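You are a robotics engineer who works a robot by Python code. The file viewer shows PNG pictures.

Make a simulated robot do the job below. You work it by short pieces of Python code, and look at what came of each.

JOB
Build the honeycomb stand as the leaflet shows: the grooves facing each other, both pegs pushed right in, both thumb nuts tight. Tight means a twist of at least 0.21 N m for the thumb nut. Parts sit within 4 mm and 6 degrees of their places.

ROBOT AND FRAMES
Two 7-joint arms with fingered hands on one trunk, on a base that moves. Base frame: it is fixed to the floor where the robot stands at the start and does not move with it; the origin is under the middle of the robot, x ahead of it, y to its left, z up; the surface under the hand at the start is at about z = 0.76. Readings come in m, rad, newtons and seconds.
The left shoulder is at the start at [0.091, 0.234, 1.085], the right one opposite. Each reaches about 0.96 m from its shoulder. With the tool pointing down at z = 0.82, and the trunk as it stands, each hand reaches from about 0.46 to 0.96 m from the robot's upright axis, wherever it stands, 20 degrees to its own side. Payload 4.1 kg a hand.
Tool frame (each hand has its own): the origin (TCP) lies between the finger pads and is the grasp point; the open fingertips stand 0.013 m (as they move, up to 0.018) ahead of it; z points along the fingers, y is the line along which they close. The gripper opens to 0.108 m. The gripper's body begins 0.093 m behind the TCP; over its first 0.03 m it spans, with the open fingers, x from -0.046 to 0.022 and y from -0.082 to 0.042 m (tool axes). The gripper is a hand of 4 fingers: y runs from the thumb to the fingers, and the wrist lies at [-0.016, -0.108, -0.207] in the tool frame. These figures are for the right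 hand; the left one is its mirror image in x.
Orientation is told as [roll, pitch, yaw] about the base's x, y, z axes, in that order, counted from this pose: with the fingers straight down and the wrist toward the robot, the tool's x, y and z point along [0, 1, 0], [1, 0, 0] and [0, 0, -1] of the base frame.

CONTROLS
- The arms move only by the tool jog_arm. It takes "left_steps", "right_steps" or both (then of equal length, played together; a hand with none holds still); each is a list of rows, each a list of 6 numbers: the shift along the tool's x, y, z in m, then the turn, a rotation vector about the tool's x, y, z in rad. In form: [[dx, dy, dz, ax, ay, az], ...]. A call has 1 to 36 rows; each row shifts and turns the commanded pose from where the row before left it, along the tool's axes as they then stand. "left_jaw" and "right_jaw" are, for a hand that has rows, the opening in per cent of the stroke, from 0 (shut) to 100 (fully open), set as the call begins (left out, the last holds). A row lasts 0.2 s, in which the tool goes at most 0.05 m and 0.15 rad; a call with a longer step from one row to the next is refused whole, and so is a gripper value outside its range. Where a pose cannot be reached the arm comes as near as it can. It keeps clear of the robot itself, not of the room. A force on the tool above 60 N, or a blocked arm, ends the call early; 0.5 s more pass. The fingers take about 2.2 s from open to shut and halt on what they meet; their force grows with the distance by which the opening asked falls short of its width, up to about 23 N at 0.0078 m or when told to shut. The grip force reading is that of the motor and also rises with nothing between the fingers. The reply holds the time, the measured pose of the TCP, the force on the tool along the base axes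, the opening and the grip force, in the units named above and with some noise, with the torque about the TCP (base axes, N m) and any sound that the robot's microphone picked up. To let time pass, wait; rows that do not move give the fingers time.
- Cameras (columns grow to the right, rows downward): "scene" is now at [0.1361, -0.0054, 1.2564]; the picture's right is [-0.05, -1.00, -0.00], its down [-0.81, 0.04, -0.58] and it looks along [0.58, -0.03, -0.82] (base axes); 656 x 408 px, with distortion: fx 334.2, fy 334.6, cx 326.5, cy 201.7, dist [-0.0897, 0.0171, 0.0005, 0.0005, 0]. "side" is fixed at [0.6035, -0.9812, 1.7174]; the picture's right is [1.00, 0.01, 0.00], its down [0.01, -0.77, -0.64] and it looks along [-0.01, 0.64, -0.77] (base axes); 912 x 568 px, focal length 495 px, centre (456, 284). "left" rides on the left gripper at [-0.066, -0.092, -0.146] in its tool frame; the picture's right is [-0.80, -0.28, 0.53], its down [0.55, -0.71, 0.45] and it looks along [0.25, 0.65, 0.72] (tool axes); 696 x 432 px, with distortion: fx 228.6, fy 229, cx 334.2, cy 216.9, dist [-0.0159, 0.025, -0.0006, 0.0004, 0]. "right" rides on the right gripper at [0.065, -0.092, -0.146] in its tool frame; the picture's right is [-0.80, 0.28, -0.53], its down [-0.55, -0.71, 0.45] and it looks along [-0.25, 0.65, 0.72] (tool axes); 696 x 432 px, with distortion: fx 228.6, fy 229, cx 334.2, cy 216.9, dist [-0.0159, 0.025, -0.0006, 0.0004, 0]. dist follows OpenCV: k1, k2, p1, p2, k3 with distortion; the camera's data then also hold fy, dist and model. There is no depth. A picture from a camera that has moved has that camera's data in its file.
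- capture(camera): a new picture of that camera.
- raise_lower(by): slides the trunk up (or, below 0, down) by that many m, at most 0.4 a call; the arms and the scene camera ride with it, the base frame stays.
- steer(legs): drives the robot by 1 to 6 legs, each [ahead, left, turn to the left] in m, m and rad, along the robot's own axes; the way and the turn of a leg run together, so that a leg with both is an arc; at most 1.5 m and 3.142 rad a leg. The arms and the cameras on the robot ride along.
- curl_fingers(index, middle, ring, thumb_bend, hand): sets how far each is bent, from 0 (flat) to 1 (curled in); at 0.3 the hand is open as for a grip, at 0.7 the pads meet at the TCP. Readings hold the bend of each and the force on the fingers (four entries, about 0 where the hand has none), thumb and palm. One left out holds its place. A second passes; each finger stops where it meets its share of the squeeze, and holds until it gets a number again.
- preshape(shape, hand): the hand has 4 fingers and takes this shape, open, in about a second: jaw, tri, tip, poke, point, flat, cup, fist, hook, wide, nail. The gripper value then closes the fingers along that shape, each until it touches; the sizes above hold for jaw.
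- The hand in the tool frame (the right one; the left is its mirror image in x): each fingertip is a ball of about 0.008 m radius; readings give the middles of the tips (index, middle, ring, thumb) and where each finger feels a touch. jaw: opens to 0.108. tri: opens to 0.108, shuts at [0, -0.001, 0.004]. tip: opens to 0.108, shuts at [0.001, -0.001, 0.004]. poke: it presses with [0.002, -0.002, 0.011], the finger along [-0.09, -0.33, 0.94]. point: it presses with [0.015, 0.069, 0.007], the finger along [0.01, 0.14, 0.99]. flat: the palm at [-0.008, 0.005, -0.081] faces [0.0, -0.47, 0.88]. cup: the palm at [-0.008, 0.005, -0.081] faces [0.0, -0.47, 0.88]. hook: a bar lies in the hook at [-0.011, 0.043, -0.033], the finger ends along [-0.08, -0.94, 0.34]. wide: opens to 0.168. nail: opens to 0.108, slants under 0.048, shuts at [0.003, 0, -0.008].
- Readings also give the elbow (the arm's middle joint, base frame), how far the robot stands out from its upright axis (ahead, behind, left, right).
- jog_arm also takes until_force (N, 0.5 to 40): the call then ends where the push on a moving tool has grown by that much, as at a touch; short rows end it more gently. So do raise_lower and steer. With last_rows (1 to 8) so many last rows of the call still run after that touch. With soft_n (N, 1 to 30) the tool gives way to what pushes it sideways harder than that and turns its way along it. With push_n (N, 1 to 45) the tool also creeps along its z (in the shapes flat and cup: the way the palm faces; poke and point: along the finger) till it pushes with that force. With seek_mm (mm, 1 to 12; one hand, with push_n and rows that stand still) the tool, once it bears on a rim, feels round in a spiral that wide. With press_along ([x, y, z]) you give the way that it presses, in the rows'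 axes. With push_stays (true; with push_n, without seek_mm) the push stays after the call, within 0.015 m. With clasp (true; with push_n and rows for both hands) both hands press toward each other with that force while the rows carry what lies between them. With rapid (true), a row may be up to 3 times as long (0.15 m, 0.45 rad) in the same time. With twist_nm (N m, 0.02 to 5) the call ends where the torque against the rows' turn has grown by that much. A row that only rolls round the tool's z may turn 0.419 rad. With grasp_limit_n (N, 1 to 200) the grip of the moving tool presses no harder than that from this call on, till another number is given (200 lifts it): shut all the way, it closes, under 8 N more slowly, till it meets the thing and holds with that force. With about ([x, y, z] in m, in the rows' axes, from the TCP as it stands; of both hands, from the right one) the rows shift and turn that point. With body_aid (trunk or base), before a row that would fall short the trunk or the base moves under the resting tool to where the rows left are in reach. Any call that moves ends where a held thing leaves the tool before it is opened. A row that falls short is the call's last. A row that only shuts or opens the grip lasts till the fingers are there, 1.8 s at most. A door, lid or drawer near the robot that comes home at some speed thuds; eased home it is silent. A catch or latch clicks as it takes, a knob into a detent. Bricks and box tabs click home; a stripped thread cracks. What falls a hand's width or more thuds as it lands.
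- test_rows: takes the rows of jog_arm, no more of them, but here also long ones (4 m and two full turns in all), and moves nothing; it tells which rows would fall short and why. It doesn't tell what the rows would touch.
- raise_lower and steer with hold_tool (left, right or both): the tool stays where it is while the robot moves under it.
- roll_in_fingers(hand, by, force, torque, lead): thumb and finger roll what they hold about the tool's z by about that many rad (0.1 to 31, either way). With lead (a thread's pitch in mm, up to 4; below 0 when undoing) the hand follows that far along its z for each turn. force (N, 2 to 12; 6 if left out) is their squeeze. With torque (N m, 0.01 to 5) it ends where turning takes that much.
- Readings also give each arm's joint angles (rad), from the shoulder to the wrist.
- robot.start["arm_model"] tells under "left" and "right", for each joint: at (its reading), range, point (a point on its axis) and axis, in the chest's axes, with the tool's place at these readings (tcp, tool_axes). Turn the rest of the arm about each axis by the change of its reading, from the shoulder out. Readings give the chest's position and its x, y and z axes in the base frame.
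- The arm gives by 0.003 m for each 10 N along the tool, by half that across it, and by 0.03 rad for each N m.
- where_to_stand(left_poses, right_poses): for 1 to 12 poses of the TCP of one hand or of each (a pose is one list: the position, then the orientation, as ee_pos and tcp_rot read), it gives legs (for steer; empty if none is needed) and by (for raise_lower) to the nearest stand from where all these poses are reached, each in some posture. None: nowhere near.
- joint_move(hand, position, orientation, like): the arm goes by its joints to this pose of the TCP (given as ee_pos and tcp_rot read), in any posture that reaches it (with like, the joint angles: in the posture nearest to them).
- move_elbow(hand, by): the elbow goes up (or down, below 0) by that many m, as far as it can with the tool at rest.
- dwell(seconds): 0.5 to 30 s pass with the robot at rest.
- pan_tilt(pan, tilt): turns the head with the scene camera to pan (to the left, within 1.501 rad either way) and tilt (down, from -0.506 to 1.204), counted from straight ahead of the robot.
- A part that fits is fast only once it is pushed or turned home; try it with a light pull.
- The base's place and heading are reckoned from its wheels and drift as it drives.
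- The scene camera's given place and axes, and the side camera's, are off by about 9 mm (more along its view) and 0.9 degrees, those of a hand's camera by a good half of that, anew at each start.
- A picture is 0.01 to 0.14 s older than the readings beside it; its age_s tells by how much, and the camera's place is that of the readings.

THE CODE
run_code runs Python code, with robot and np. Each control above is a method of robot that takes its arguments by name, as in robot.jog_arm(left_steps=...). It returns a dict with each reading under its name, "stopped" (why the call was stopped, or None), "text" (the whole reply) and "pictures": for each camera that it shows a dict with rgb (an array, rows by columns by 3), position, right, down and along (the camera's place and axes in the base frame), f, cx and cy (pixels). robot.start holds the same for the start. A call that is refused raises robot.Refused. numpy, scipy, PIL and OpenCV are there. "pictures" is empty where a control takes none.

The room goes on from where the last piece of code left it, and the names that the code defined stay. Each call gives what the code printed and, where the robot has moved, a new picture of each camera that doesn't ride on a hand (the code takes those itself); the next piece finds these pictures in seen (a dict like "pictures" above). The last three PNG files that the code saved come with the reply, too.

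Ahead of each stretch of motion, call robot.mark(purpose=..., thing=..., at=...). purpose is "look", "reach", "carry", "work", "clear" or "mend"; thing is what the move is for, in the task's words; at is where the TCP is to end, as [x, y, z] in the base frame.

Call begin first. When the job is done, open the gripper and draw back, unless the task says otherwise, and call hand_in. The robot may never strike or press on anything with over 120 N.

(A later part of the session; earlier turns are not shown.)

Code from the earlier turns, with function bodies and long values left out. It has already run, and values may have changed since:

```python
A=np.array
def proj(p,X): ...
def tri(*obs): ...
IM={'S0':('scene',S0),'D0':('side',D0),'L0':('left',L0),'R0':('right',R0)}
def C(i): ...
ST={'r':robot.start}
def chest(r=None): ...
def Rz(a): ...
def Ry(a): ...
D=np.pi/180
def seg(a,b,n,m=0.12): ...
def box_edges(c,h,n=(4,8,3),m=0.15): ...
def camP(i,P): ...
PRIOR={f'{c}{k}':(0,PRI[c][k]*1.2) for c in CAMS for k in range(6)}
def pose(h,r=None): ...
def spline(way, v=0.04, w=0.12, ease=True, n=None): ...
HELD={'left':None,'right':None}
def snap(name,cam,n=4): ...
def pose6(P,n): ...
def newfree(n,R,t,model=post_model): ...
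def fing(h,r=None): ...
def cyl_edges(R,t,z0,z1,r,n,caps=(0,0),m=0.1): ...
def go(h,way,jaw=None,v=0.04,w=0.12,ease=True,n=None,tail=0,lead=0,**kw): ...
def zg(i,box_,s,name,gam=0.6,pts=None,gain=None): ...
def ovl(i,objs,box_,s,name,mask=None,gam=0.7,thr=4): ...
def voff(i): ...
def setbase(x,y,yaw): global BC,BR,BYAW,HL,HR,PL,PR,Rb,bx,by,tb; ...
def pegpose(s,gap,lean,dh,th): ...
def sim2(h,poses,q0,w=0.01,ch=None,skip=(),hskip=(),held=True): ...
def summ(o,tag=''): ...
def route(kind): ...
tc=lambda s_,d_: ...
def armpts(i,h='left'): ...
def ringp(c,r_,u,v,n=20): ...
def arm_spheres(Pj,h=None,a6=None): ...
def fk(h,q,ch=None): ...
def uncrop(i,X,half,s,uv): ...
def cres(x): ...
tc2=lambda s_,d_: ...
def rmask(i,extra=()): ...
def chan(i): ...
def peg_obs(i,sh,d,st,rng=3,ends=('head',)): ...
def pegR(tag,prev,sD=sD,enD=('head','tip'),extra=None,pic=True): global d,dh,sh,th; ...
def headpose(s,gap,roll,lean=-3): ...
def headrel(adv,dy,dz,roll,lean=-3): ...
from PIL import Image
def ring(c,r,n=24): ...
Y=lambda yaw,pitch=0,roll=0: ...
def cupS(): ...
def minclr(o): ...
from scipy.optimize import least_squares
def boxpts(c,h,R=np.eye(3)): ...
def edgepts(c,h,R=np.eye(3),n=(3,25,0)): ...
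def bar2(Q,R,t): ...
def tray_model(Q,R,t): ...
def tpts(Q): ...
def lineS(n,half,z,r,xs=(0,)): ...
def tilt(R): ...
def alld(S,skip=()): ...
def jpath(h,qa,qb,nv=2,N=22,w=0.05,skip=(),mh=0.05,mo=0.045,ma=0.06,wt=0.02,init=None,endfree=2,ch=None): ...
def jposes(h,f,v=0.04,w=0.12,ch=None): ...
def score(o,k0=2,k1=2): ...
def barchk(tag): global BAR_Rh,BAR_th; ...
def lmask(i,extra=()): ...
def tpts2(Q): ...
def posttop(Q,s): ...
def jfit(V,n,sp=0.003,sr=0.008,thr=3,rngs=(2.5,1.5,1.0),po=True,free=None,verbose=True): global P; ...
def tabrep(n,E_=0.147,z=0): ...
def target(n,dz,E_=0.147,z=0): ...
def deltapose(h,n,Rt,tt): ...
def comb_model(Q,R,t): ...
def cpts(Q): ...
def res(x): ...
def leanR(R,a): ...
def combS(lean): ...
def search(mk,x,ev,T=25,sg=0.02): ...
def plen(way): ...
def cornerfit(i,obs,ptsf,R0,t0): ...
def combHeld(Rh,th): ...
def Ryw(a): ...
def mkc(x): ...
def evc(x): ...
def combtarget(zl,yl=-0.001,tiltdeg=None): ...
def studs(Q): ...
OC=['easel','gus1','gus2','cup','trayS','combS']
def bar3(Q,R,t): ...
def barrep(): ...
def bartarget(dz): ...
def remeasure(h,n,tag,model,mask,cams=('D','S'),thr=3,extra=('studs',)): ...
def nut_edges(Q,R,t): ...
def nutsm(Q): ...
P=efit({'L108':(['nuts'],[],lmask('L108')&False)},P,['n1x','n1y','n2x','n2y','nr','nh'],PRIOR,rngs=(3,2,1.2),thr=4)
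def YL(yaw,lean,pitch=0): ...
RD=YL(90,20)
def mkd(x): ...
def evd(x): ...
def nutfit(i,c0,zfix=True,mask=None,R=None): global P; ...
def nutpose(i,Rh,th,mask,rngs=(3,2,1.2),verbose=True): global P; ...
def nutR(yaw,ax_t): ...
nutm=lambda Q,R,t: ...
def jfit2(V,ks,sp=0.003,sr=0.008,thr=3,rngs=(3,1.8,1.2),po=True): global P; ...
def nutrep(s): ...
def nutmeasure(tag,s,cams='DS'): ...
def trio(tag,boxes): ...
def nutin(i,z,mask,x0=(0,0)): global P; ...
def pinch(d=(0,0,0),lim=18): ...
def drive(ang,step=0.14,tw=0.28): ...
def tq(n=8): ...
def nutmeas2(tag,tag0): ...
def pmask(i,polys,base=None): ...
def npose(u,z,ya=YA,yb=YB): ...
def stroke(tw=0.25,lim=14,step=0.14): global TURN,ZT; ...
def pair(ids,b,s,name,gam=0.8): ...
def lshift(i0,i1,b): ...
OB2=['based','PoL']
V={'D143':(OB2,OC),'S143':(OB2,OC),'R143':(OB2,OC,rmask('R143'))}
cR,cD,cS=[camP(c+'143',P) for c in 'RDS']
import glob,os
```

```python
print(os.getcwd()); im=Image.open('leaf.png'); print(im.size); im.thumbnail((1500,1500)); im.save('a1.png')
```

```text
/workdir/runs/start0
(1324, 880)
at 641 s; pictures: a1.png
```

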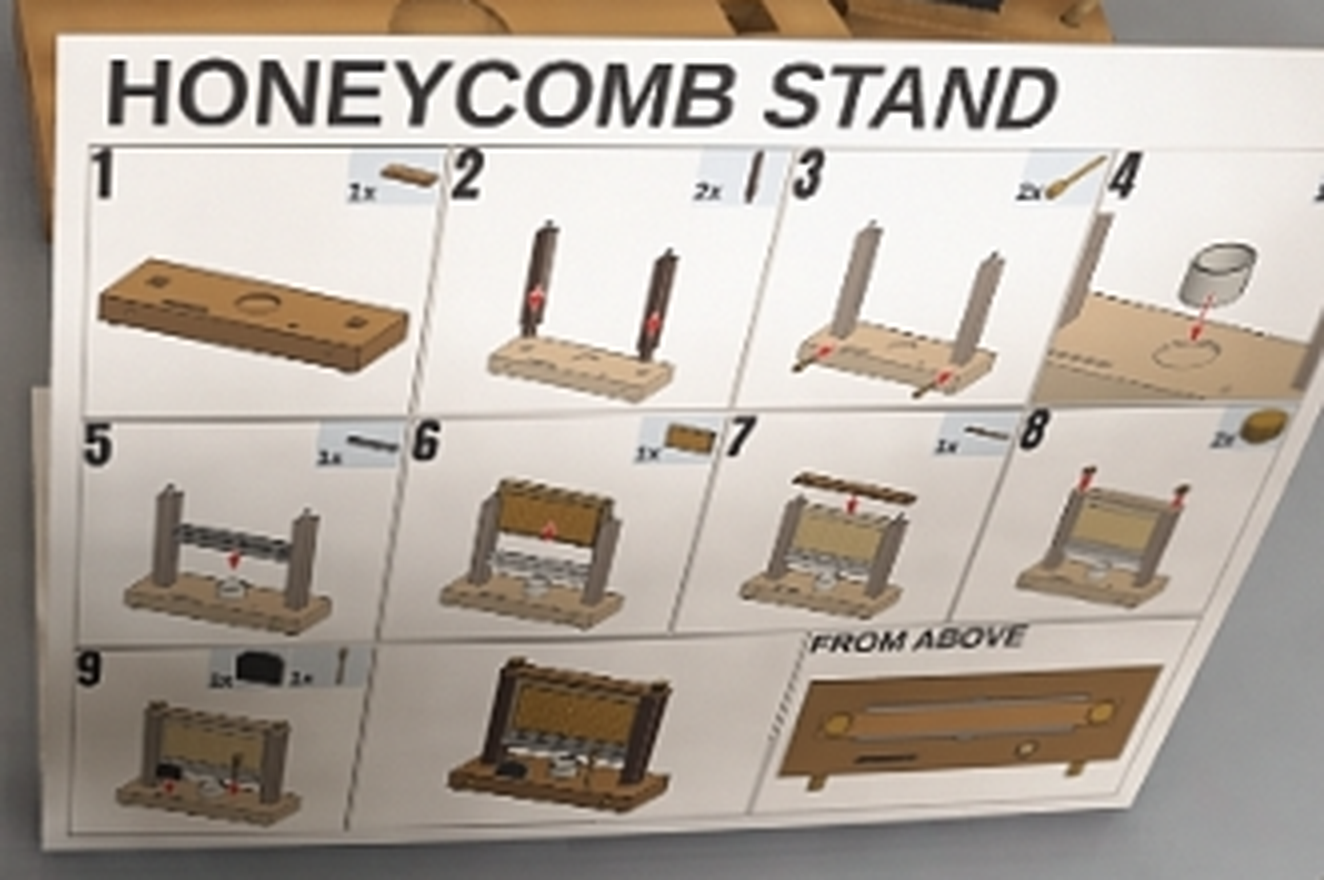

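```python
def prism_edges(R,t,poly,T,ns,zmin=None):
    # poly: (y,z) vertices ccw seen from -x ; plate normal x
    out=[]; poly=A(poly); m=len(poly); cen=poly.mean(0)
    def nrm(k):
        a,b=poly[k%m],poly[(k+1)%m]; e=b-a; n=A([e[1],-e[0]]); n/=np.linalg.norm(n)
        return A([0,*(n if n@(a-cen)>0 else -n)])
    for k in range(m):
        if ns[k]==0: continue
        a,b=poly[k],poly[(k+1)%m]
        for s in (-1,1):
            X,Tt=seg(t+R@[s*T/2,*a],t+R@[s*T/2,*b],ns[k],0.12)
            out.append(np.c_[X,Tt,np.tile(R@[s,0,0],(len(X),1)),np.tile(R@nrm(k),(len(X),1))])
    return np.concatenate(out)
P.update(sW=0.070,sT=0.005,sHs=0.031,sHt=0.043,sWt=0.043,sD=0.0)
def sign_poly(Q): return [(-Q['sW']/2,-Q['sD']),(Q['sW']/2,-Q['sD']),(Q['sW']/2,Q['sHs']),(Q['sWt']/2,Q['sHt']),(-Q['sWt']/2,Q['sHt']),(-Q['sW']/2,Q['sHs'])]
signm=lambda Q,R,t:(prism_edges(R,t,sign_poly(Q),Q['sT'],[0,8,4,10,4,8]),[])
ksS=newfree('sign',Rz(-10*D)@Ry(10*D),A([0.6155,-0.5445,0.790]),signm)
P.update(hoL=0.076,hoW=0.025,hoH=0.030)
def holdm(Q,R,t):
    E=box_edges([0,0,Q['hoH']/2],[Q['hoW'],Q['hoL'],Q['hoH']/2],(6,14,3)); E=np.c_[E[:,:3]@R.T+t,E[:,3:6]@R.T,E[:,6:9]@R.T,E[:,9:12]@R.T]
    return E,[(t+R@[0,0,Q['hoH']/2],A([Q['hoW'],Q['hoL'],Q['hoH']/2]),R)]
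ksH=newfree('hold',Rz(-9.5*D),A([0.611,-0.569,0.759]),holdm)
P.update(dr=0.004,dh0=0.078)
dipm=lambda Q,R,t:(cyl_edges(R,t,0.004,0.062,Q['dr'],14),[])
ksD=newfree('dip',np.eye(3),A([0.6022,-0.620,0.790]),dipm)
for k,s in dict(sW=0.003,sT=0.002,sHs=0.004,sHt=0.004,sWt=0.005,hoL=0.004,hoW=0.003,hoH=0.003,dr=0.001).items(): PRIOR[k]=(P[k],s)
OB3=['sign','hold','dip','based','PoL']
mS=pmask('S143',[[(474,210),(520,205),(520,248),(474,248)],[(395,200),(430,200),(410,262),(395,270)]])
mD=pmask('D143',[[(400,360),(466,360),(464,396),(448,398),(446,415),(452,428),(450,440),(400,445)],[(449,416),(466,416),(466,436),(449,436)]])
mR=rmask('R143',extra=[[(278,266),(314,266),(314,294),(278,294)]])
V={'D143':(OB3,OC,mD),'S143':(OB3,OC,mS),'R143':(OB3,OC,mR)}
free=['sign_x','sign_y','sign_b','sign_c','sW','sT','sHs','sHt','sWt','hold_x','hold_y','hold_c','hoL','hoW','hoH','dip_x','dip_y','dip_a','dip_b','dr']
jfit2(V,free,po=False,sp=0.002,sr=0.005,rngs=(2.5,1.5,1.0))
ovl('R143',OB3,(200,205,330,320),9,'a1.png',mask=mR); ovl('D143',OB3,(425,375,495,475),9,'a2.png',mask=mD); ovl('S143',OB3,(415,230,495,285),14,'a3.png',mask=mS)
R,t=pose6(P,'sign'); print('sign up',R[:,2],np.degrees(np.arccos(R[2,2])),'normal',R[:,0])
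```

```text
{'D143': (245, 0.18), 'S143': (468, 0.16), 'R143': (485, 0.15)}
sign_x=0.6189(0.4) sign_y=-0.5437(0.2) sign_b=-0.1364(7.8) sign_c=0.0054(5.4) sW=0.0728(0.5) sT=0.0002(0.3) sHs=0.0270(1.0) sHt=0.0564(0.5) sWt=0.0417(1.3) hold_x=0.6116(0.2) hold_y=-0.5681(0.2) hold_c=-0.0071(2.0) hoL=0.0753(0.2) hoW=0.0250(0.1) hoH=0.0306(0.4) dip_x=0.5997(0.4) dip_y=-0.6205(0.4) dip_a=-0.0129(9.5) dip_b=0.0121(10.6) dr=0.0036(0.1)
{'D143': [-4.9, 0.1, -1.0, 0.2, 4.1, -6.5], 'S143': [-3.0, 0.6, 0.3, 1.3, 2.3, -3.8], 'R143': [-1.9, -1.8, -0.7, -1.2, 5.1, -4.6]}
sign up [ 0.0356 -0.0296  0.9989] 2.6545401983001122 normal [ 0.9854 -0.1658 -0.04  ]
at 641 s; pictures: a1.png, a2.png, a3.png
```

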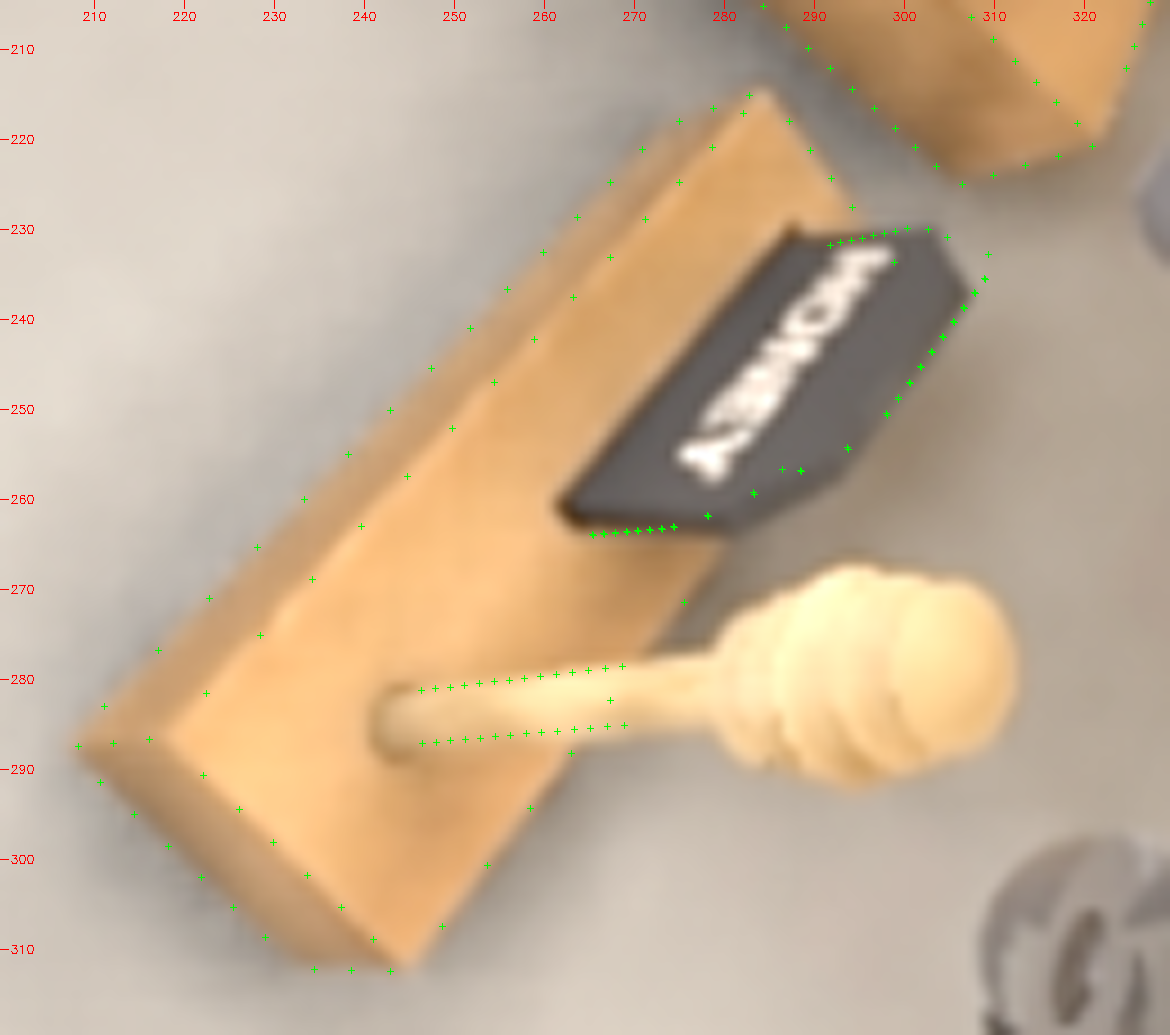

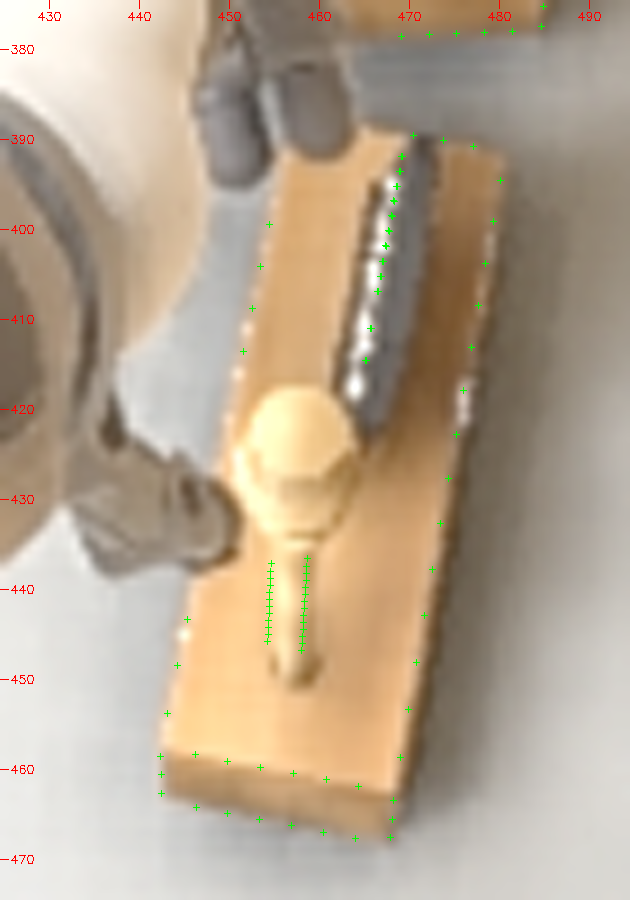

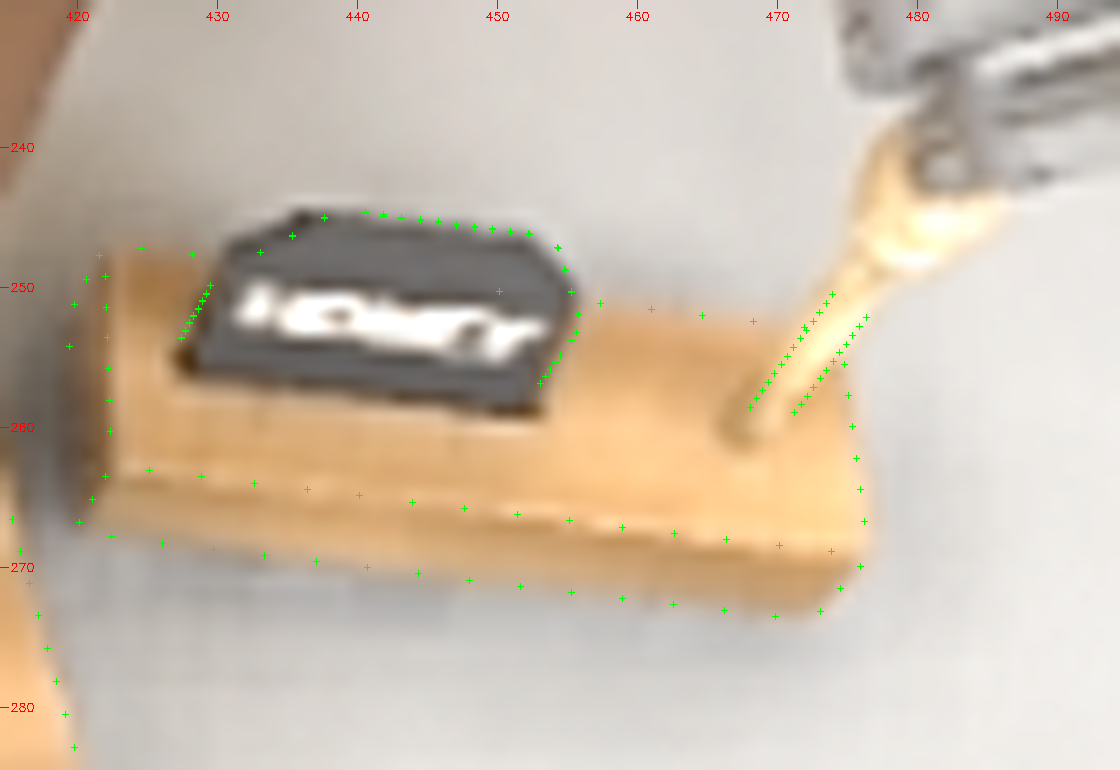

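```python
pair(['D0','D9','D143'],(435,380,490,470),9,'a1.png',gam=0.7)
X=A([[0.618,-0.544,0.81]])
for i in IM:
    if i[0]=='R' and i[1:].isdigit():
        q=C(i); v=X[0]-A(q['position']); d=np.linalg.norm(v); uv=proj(q,X)[0]
        if v@A(q['along'])>0.05 and 20<uv[0]<676 and 20<uv[1]<412 and d<0.36: print(i,round(d,3),np.round(uv),np.round(v/d,2), bool(rmask(i)[int(uv[1]),int(uv[0])]))
```

```text
R6 0.169 [110. 397.] [-0.11 -0.59 -0.8 ] False
R7 0.163 [251. 312.] [-0.12 -0.31 -0.94] False
R8 0.165 [228. 349.] [-0.25 -0.26 -0.93] False
R9 0.229 [185. 355.] [-0.28 -0.15 -0.95] False
R10 0.121 [294. 355.] [-0.05 -0.7  -0.71] False
R11 0.124 [287. 354.] [-0.05 -0.68 -0.73] False
R12 0.134 [270. 354.] [-0.06 -0.64 -0.77] False
R13 0.324 [251. 362.] [-0.   -0.2  -0.98] False
R82 0.343 [466. 225.] [ 0.93  0.03 -0.37] True
R83 0.341 [465. 225.] [ 0.93  0.04 -0.37] True
R90 0.338 [118. 352.] [-0.02  0.19 -0.98] False
R91 0.337 [118. 353.] [-0.03  0.19 -0.98] False
R92 0.337 [118. 353.] [-0.03  0.19 -0.98] False
R93 0.337 [118. 350.] [-0.02  0.19 -0.98] False
R95 0.337 [117. 350.] [-0.02  0.19 -0.98] False
R96 0.337 [118. 350.] [-0.02  0.19 -0.98] False
R98 0.337 [119. 352.] [-0.02  0.19 -0.98] False
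R101 0.338 [116. 352.] [-0.02  0.19 -0.98] False
R105 0.338 [116. 352.] [-0.02  0.19 -0.98] False
R106 0.338 [116. 352.] [-0.02  0.19 -0.98] False
R113 0.353 [286. 244.] [ 0.43  0.49 -0.76] False
R117 0.354 [286. 244.] [ 0.43  0.49 -0.76] False
R118 0.353 [286. 244.] [ 0.43  0.49 -0.76] False
R119 0.353 [286. 244.] [ 0.43  0.49 -0.76] False
R120 0.353 [286. 244.] [ 0.43  0.49 -0.76] False
R122 0.353 [286. 244.] [ 0.43  0.49 -0.76] False
R127 0.353 [286. 244.] [ 0.43  0.49 -0.76] False
R128 0.353 [286. 244.] [ 0.43  0.49 -0.76] False
R129 0.353 [286. 244.] [ 0.43  0.49 -0.76] False
R130 0.353 [286. 244.] [ 0.43  0.49 -0.76] False
R131 0.353 [286. 244.] [ 0.42  0.49 -0.76] False
R132 0.353 [286. 244.] [ 0.43  0.49 -0.76] False
R134 0.353 [286. 244.] [ 0.43  0.49 -0.76] False
R135 0.353 [286. 244.] [ 0.43  0.49 -0.76] False
R136 0.354 [287. 244.] [ 0.43  0.49 -0.76] False
R137 0.352 [286. 244.] [ 0.43  0.49 -0.76] False
R139 0.354 [287. 244.] [ 0.43  0.49 -0.76] False
R140 0.354 [287. 244.] [ 0.43  0.49 -0.76] False
R141 0.354 [286. 244.] [ 0.43  0.49 -0.76] False
R142 0.354 [286. 244.] [ 0.43  0.49 -0.76] False
R143 0.354 [286. 244.] [ 0.43  0.49 -0.76] False
at 641 s; pictures: a1.png
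```

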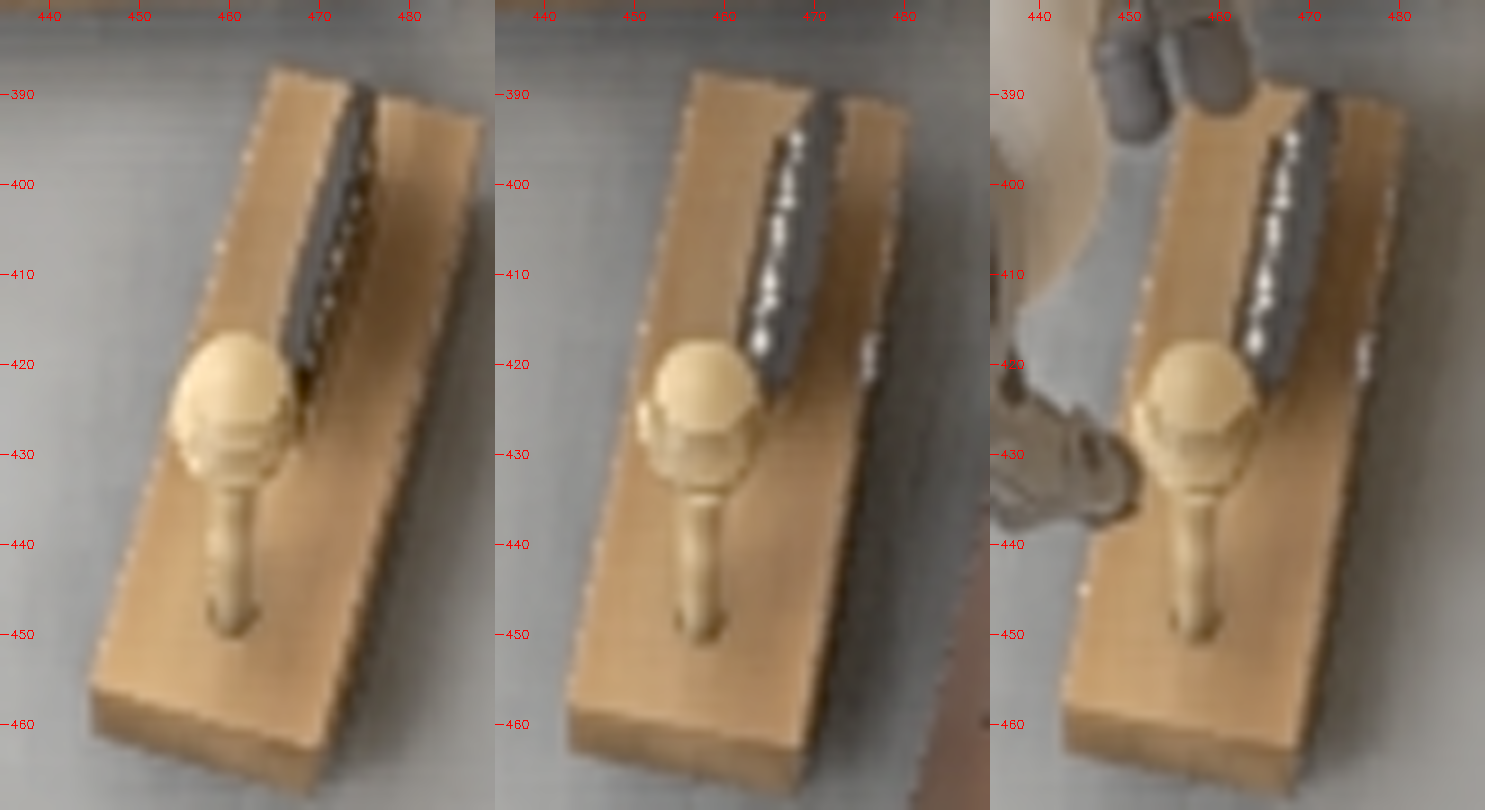

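```python
zg('R10',(180,270,420,432),5,'a1.png',gam=0.7); zg('R7',(160,240,360,400),6,'a2.png',gam=0.7); zg('R90',(60,300,190,410),9,'a3.png',gam=0.7)
```

```text
at 641 s; pictures: a1.png, a2.png, a3.png
```

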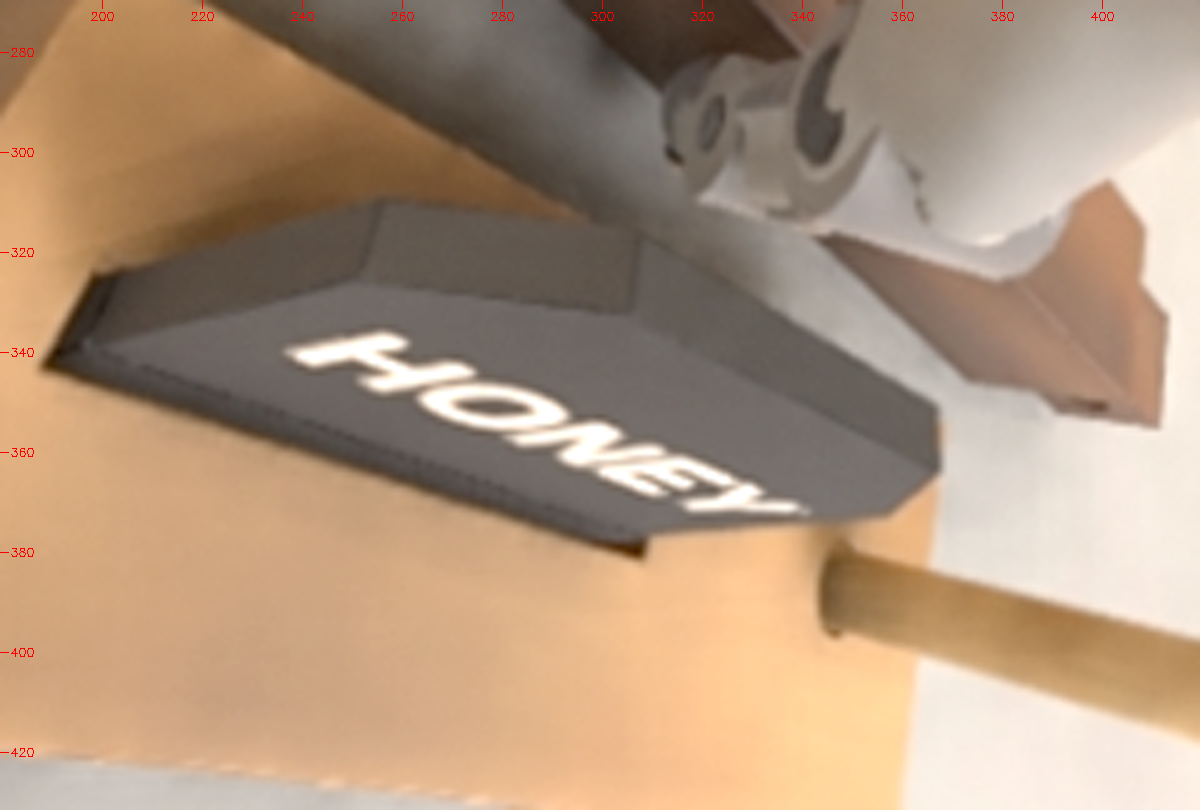

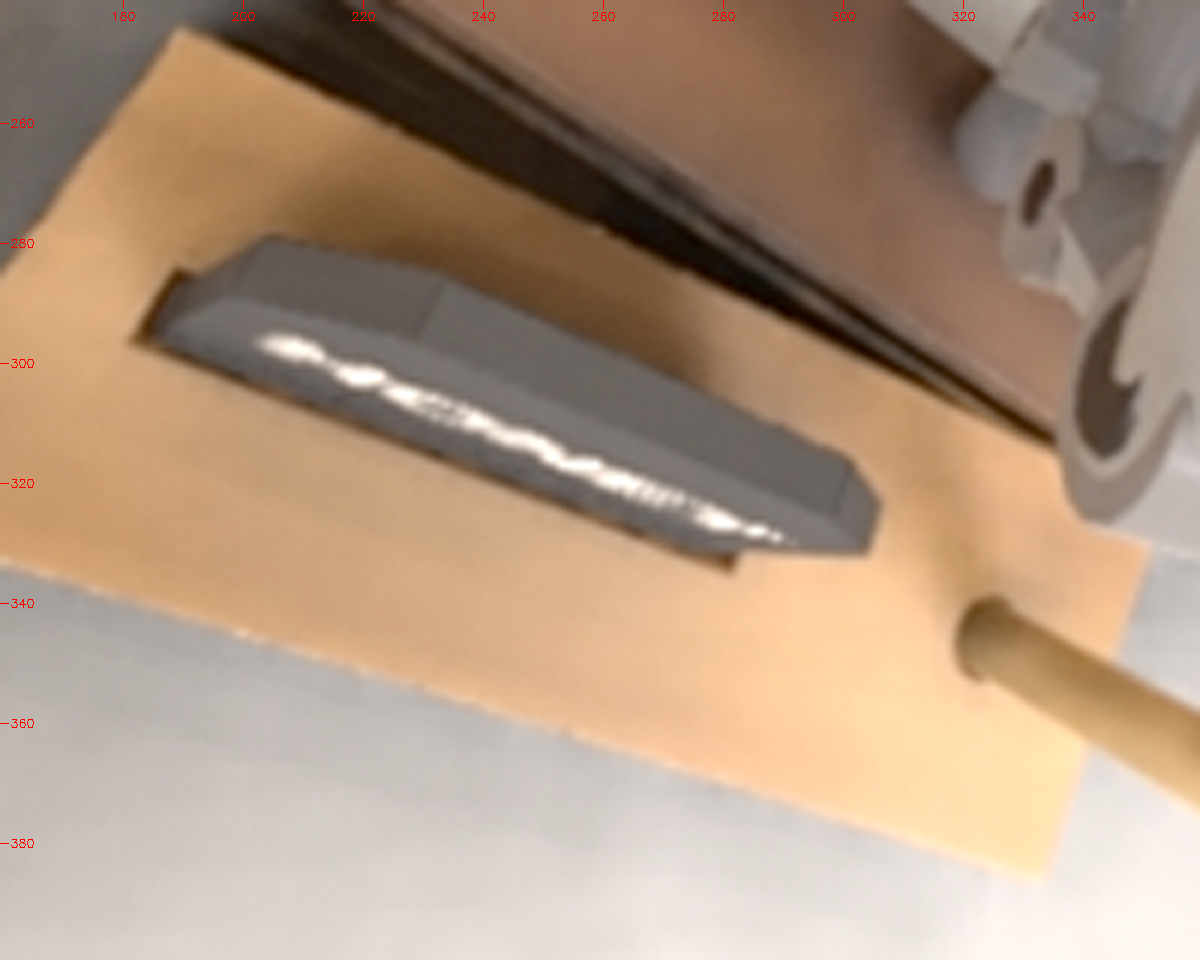

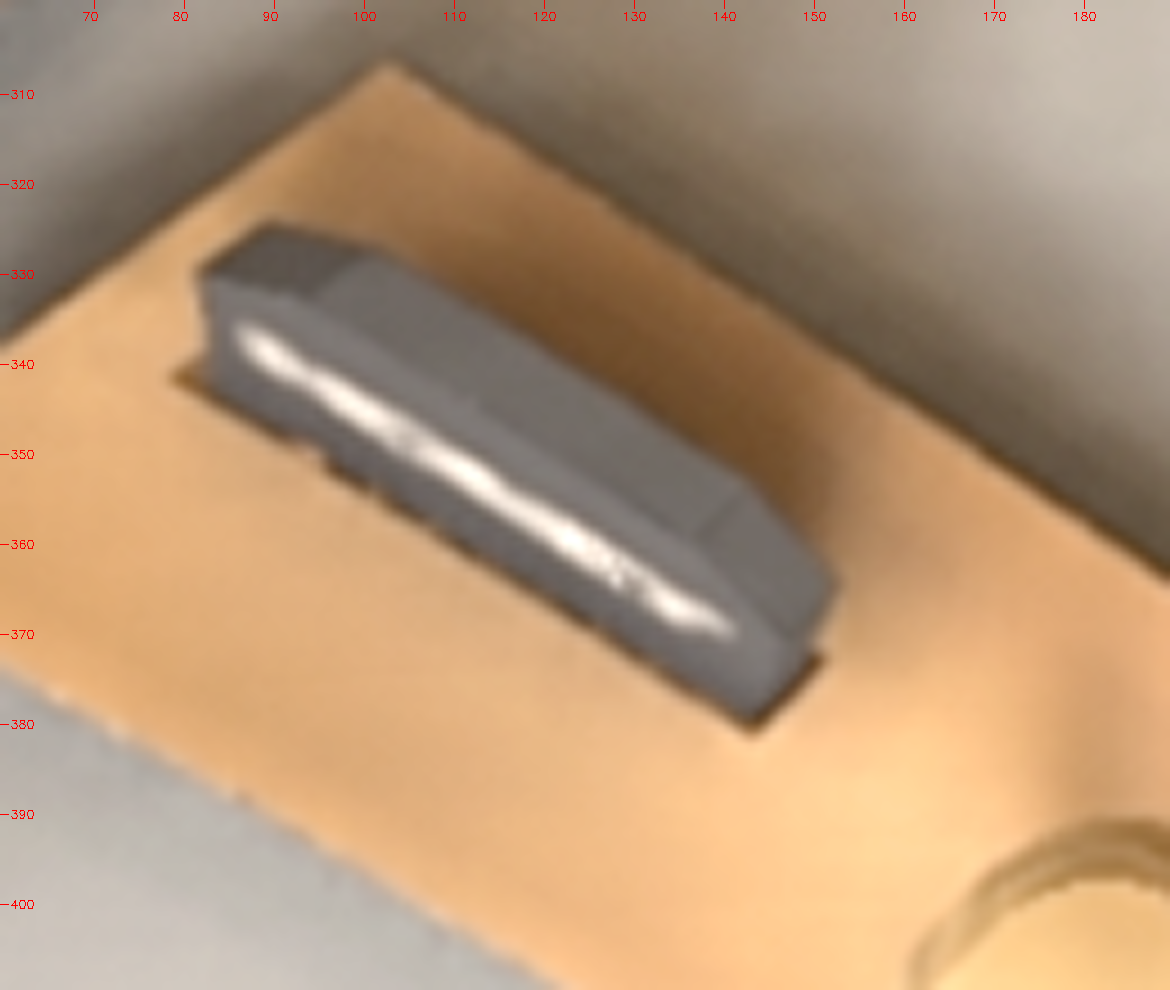

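```python
def zp(x0,y0,s): return lambda X,Y_:(x0+X/s-0.5,y0+Y_/s-0.5)
f10,f7,f90=zp(180,270,5),zp(160,240,6),zp(60,300,9)
obs={'R10':{'sLf':f10(362,280),'sLb':f10(383,199),'tLf':f10(632,314),'tLb':f10(641,231),'tRf':f10(941,470),'tRb':f10(941,410),'sRf':f10(890,516),'FL':f10(40,368),'BL':f10(97,271),'FR':f10(646,561)},
'R7':{'sLf':f7(226,297),'sLb':f7(264,234),'tLf':f7(419,338),'tLb':f7(447,275),'tRf':f7(834,514),'tRb':f7(851,458),'sRf':f7(868,554),'sRb':f7(883,506),'FL':f7(131,343),'BL':f7(176,267),'FR':f7(736,575),'hBL':f7(180,27),'hFR':f7(1044,882)},
'R90':{'sLf':f90(197,272),'sLb':f90(270,221),'tLf':f90(303,302),'tLb':f90(375,248),'tRf':f90(687,540),'tRb':f90(744,480),'sRf':f90(793,643),'sRb':f90(842,585),'FL':f90(168,378),'FR':f90(754,738),'BR':f90(826,659),'hBL':f90(390,58)},
'R143':{'sLb':(303.4,229.8),'tLb':(307.4,237),'tRb':(293,257.4),'sRb':(281.3,264),'FL':(287.4,229.3),'FR':(261,260.8),'hFR':(218,286.5),'hBR':(244.7,312.3),'hFL':(284.2,214.3)},
'S143':{'sLb':(430.3,246.8),'tLb':(436,244.4),'tRb':(452,246.2),'sRb':(455.9,250.3),'hFR':(476.7,269.3)}}
nm=['x','y','yaw','lean','W','T','Hs','Ht','Wt','sx','sy','sW','sT']
x0=A([0.6155,-0.5445,-10*D,0.2,0.07,0.006,0.031,0.043,0.043,0.6155,-0.5445,0.072,0.008])
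def pts(x):
    d=dict(zip(nm,x)); R=Rz(d['yaw'])@Ry(d['lean']); t=A([d['x'],d['y'],0.7896]); o={}
    for a,(w,h) in dict(s=(d['W'],d['Hs']),t=(d['Wt'],d['Ht'])).items():
        for b,sb in dict(L=1,R=-1).items():
            for c,sc in dict(f=-1,b=1).items(): o[a+b+c]=t+R@[sc*d['T']/2,sb*w/2,h]
    Rh,th=pose6(P,'hold')
    for a,sa in dict(F=-1,B=1).items():
        for b,sb in dict(L=1,R=-1).items():
            o[a+b]=A([d['sx'],d['sy'],0.7896])+Rh@[sa*d['sT']/2,sb*d['sW']/2,0]; o['h'+a+b]=th+Rh@[sa*P['hoW'],sb*P['hoL'],P['hoH']]
    return o
ids=list(obs); 
def res(x):
    o=pts(x[:13]); r=[]
    for k,i in enumerate(ids):
        Q=dict(P); j=x[13+6*k:19+6*k]
        for m in range(6): Q[f'j{i}_{m}']=(P.get(f'j{i}_{m}',0.) if i.endswith('143') else 0.)+j[m]
        q=camP(i,Q)
        for n_,uv in obs[i].items(): r+=list((proj(q,o[n_])[0]-A(uv))/0.4)
        r+=list(j[:3]/(0.0005 if i.endswith('143') else 0.003))+list(j[3:]/(0.001 if i.endswith('143') else 0.005))
    return A(r)
s=least_squares(res,np.r_[x0,np.zeros(6*len(ids))],x_scale=0.001,loss='soft_l1'); sd=np.sqrt(np.diag(np.linalg.inv(s.jac.T@s.jac)))
print(s.cost,len(s.fun)); print({k:(round(v,4),round(e,4)) for k,v,e in zip(nm,s.x,sd)}); print(np.degrees(s.x[2:4])); print(np.round(s.x[13:].reshape(-1,6)*1e3,1))
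SG=dict(zip(nm,s.x))
print({k:round(P[k],4) for k in P if k.startswith(('sl','dh','dd'))})
```

```text
36.62233788618069 128
{'x': (np.float64(0.6162), np.float64(0.0004)), 'y': (np.float64(-0.5432), np.float64(0.0003)), 'yaw': (np.float64(-0.1725), np.float64(0.0025)), 'lean': (np.float64(0.2238), np.float64(0.0089)), 'W': (np.float64(0.0696), np.float64(0.0004)), 'T': (np.float64(0.0054), np.float64(0.0001)), 'Hs': (np.float64(0.0325), np.float64(0.0004)), 'Ht': (np.float64(0.0454), np.float64(0.0004)), 'Wt': (np.float64(0.0436), np.float64(0.0003)), 'sx': (np.float64(0.6152), np.float64(0.0003)), 'sy': (np.float64(-0.5434), np.float64(0.0003)), 'sW': (np.float64(0.074), np.float64(0.0004)), 'sT': (np.float64(0.0073), np.float64(0.0002))}
[-9.8812 12.8203]
[[-0.6  0.3  1.5  1.2  2.   0.2]
 [ 0.3  0.3  0.8  3.6  3.3  3. ]
 [ 1.5 -1.8  0.9 -0.5 -0.5 -0.4]
 [ 0.1  0.2 -0.1 -0.4  0.3  0.3]
 [ 0.  -0.   0.   0.1  0.1 -0. ]]
{'slx': np.float64(-0.0499), 'sly': np.float64(0.0852), 'slhx': np.float64(0.0035), 'slhy': np.float64(0.036), 'dh0': 0.078}
at 641 s; pictures: none, as the robot has not moved
```

```python
cR,cD,cS=[camP(c+'143',P) for c in 'RDS']
ax0=A([0.6015,-0.6198])
prof=[(0.9057,0.0105),(0.8985,0.0105),(0.8875,0.0138),(0.8775,0.012),(0.868,0.0105)]
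pts_=np.concatenate([ring(A([*ax0,z]),r,20) for z,r in prof])
zg('R143',(265,258,325,302),16,'a1.png',gam=1.3,pts=proj(cR,pts_))
zg('D143',(444,410,472,455),20,'a2.png',gam=1.3,pts=proj(cD,pts_))
for z in (0.79,0.85,0.86,0.87,0.88,0.89,0.9,0.91): print(z,np.round(proj(cR,[*ax0,z])[0],1),np.round(proj(cD,[*ax0,z])[0],1))
```

```text
0.79 [243.5 284.9] [457.  448.4]
0.85 [271.5 282.2] [457.3 435.7]
0.86 [276.9 281.7] [457.4 433.4]
0.87 [282.5 281.1] [457.4 431.1]
0.88 [288.5 280.6] [457.5 428.8]
0.89 [294.7 280. ] [457.6 426.4]
0.9 [301.2 279.3] [457.6 424. ]
0.91 [308.1 278.7] [457.7 421.6]
at 641 s; pictures: a1.png, a2.png
```

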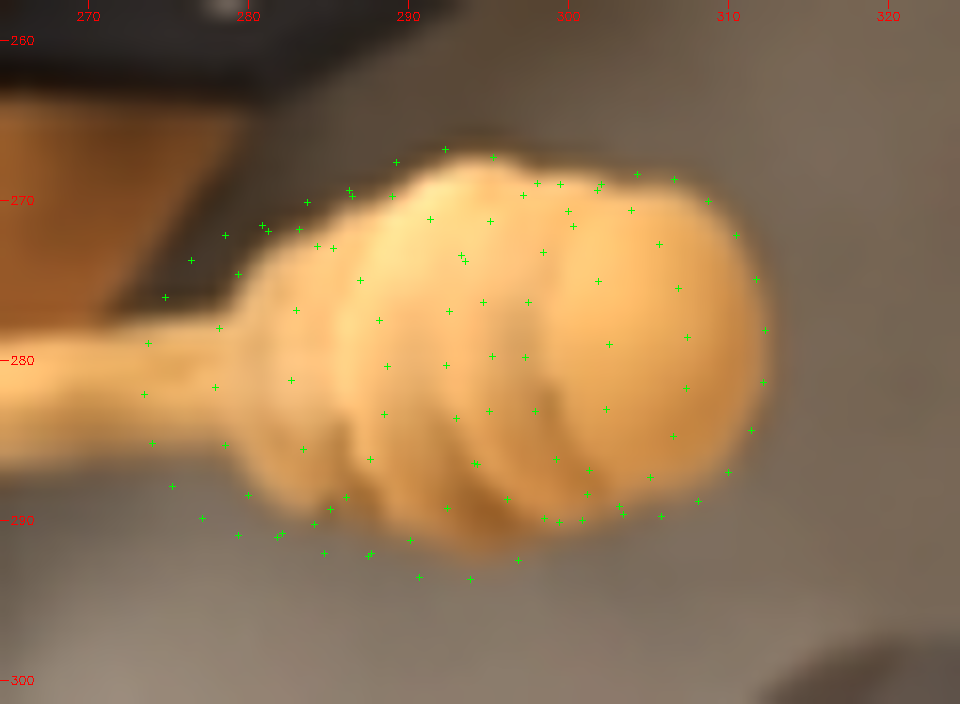

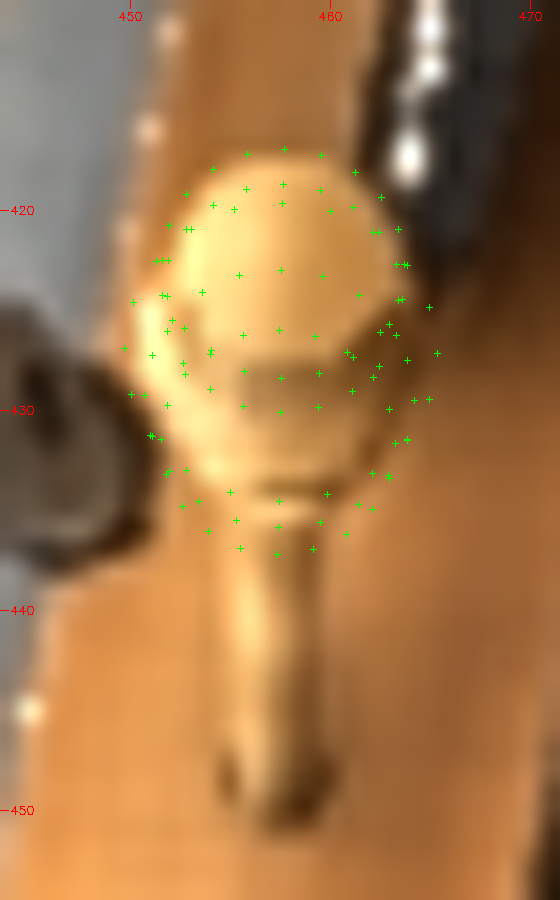

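```python
HELD['left']=None
pl,Rl=pose('left'); ql=A(ST['r']['left_joint angles']); print(pl,chest()[0] if isinstance(chest(),tuple) else chest())
for end,ye in (((0.586,0.10,0.96),-90),((0.58,0.12,1.0),-80),((0.57,0.12,1.0),-70)):
    wl=[(pl+[0,0,0.035],Rl),(A([0.63,-0.28,1.15]),Y(-35)),(A([0.64,-0.05,1.16]),Y(-55)),(A([0.61,0.09,1.09]),Y(ye+12)),(A(end),Y(ye))]
    o=sim2('left',spline([(pl,Rl)]+wl,0.045,0.12),ql,w=0.044,hskip=()); summ(o[2:],str(end))
    print(np.round([x[0] for x in o[::3]],2))
Hc=A([0.6017,-0.6196,0.890]); gt=A([-0.0005,0.001,0.004])
pg=Hc-RD@gt; print(pg, RD)
pr,Rr=pose('right'); qr=A(ST['r']['right_joint angles'])
o=sim2('right',spline([(pr,Rr),(pg,RD)],0.02,0.1),qr,w=0.055,hskip=('dipper0',)); summ(o); qg=o[-1][0]
```

```text
[ 0.5951 -0.4071  1.0882] [ 0.084  -0.1957  1.4117]
(0.586, 0.1, 0.96) 18 arm (0.192, 'wall', 10) hand (0.044, 'nutR', 0) held (9, None, 0) bad [] marg 0.08 dq 1.14 q [ 1.2   1.2  -2.08  1.61 -0.3   0.52  1.09] elb [0.41 0.34 1.41]
[[ 1.69  0.18 -1.79  1.84  0.81 -1.2   1.98]
 [ 1.71  0.44 -1.81  2.01  0.75 -1.03  1.79]
 [ 1.68  0.78 -1.9   2.16  0.65 -0.77  1.52]
 [ 1.72  1.07 -2.05  2.22  0.68 -0.46  1.19]
 [ 1.95  1.18 -2.45  2.18  1.16 -0.04  0.44]
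 [ 1.51  1.34 -2.19  1.79 -0.35  0.48  1.42]
 [ 1.25  1.23 -2.09  1.64 -0.31  0.51  1.14]]
(0.58, 0.12, 1.0) 17 arm (0.197, 'wall', 9) hand (0.044, 'nutR', 0) held (9, None, 0) bad [] marg 0.04 dq 1.12 q [ 1.29  1.32 -2.16  1.75 -0.23  0.41  1.15] elb [0.38 0.36 1.45]
[[ 1.69  0.18 -1.79  1.84  0.81 -1.2   1.98]
 [ 1.71  0.44 -1.81  2.01  0.75 -1.03  1.78]
 [ 1.68  0.79 -1.9   2.17  0.65 -0.77  1.52]
 [ 1.72  1.07 -2.06  2.22  0.68 -0.45  1.18]
 [ 1.82  1.26 -2.28  2.2   1.09 -0.17  0.51]
 [ 1.63  1.34 -2.4   1.91 -0.05  0.29  1.25]
 [ 1.29  1.32 -2.16  1.75 -0.23  0.41  1.15]]
(0.57, 0.12, 1.0) 17 arm (0.2, 'nutL', 4) hand (0.044, 'nutR', 0) held (9, None, 0) bad [] marg 0.08 dq 0.28 q [ 1.52  1.29 -2.45  2.04  0.89  0.14  0.23] elb [0.4  0.34 1.49]
[[ 1.69  0.18 -1.79  1.84  0.81 -1.2   1.98]
 [ 1.71  0.44 -1.81  2.01  0.75 -1.03  1.78]
 [ 1.68  0.79 -1.9   2.17  0.65 -0.76  1.52]
 [ 1.72  1.08 -2.06  2.22  0.68 -0.44  1.18]
 [ 1.76  1.29 -2.22  2.21  0.95 -0.23  0.66]
 [ 1.58  1.41 -2.2   2.17  1.3  -0.16  0.07]
 [ 1.52  1.29 -2.45  2.04  0.89  0.14  0.23]]
[ 0.5999 -0.6206  0.8936] [[-0.9397  0.      0.342 ]
 [ 0.      1.     -0.    ]
 [-0.342   0.     -0.9397]]
 6 arm (0.167, 'dipper0', 5) hand (0.047, 'sign0', 5) held (9, None, 0) bad [] marg 0.76 dq 0.04 q [ 0.78  1.3  -1.78  1.45  0.01  0.49  0.34] elb [ 0.32 -0.77  1.35]
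at 641 s; pictures: none, as the robot has not moved
```

```python
pl,Rl=pose('left'); endL=A([0.63,0.13,0.99])
wl=[(pl+[0,0,0.035],Rl),(A([0.63,-0.28,1.15]),Y(-28)),(A([0.645,-0.05,1.16]),Y(-36)),(A([0.635,0.09,1.10]),Y(-40)),(endL,Y(-42))]
o=sim2('left',spline([(pl,Rl)]+wl,0.042,0.12),A(ST['r']['left_joint angles']),w=0.044); summ(o[2:]); print(np.round([x[0] for x in o[::3]],2))
dq=max(np.abs(o[k+1][0]-o[k][0]).max() for k in range(len(o)-1))
if minclr(o[2:])>0.035 and dq<0.25:
    robot.mark(purpose='clear',thing='second thumb nut',at=[float(x) for x in endL])
    r=go('left',wl,jaw=45,v=0.042,lead=3)
    robot.mark(purpose='reach',thing='dipper',at=[float(x) for x in pg])
    r=go('right',[(pg,RD)],v=0.02,w=0.1)
    snap('R144','right',8); snap('L144','left',8); snap('D144','side',8); snap('S144','scene',8)
    zg('R144',(230,190,400,340),7,'a1.png',gam=0.9); zg('L144',(0,0,696,432),2,'a2.png',gam=0.8); fing('right')
```

```text
17 arm (0.202, 'nutL', 4) hand (0.045, 'nutR', 0) held (9, None, 0) bad [] marg 0.25 dq 0.14 q [ 1.1   1.35 -1.91  1.91  0.29 -0.15  1.1 ] elb [0.36 0.38 1.42]
[[ 1.69  0.18 -1.79  1.84  0.81 -1.2   1.98]
 [ 1.71  0.43 -1.81  2.02  0.76 -1.09  1.85]
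 [ 1.67  0.77 -1.88  2.19  0.65 -0.92  1.68]
 [ 1.65  1.07 -1.97  2.26  0.6  -0.7   1.46]
 [ 1.63  1.33 -2.1   2.24  0.59 -0.45  1.2 ]
 [ 1.44  1.42 -2.12  2.1   0.47 -0.23  1.08]
 [ 1.1   1.35 -1.91  1.91  0.29 -0.15  1.1 ]]
  go left 22 rows; stopped None err [ 6.2 -0.5  2.2] [-0.1 -0.  -0.3] F [0.2, 1.3, 0.8] w 0.0493 q [1.098, 1.347, -1.899, 1.916, 0.333, -0.159, 1.052] elb [0.3554, 0.3785, 1.4162]  clr (0.231, 'wall')
  go right 6 rows; stopped None err [-1.2  0.1 -0.8] [0.1 0.1 0.1] F [0.5, -0.5, 0.7] w 0.0553 q [0.761, 1.3, -1.759, 1.445, 0.003, 0.494, 0.33] elb [0.3194, -0.7699, 1.3443]  clr (0.17, 'dipper0')
   tips [[0.0086, 0.0345, 0.004], [-0.0089, 0.0361, 0.004], [-0.0279, 0.0355, 0.0001], [-0.0027, -0.0358, 0.0031]] 
   touch None ff [0.0, 0.1, 0.0, 0.1, 0.0, 0.1] w 0.0553 g 0.1 F [0.5, -0.5, 0.7] T [0.0, 0.01, 0.01]
at 649 s; pictures: scene, side, a1.png, a2.png
```

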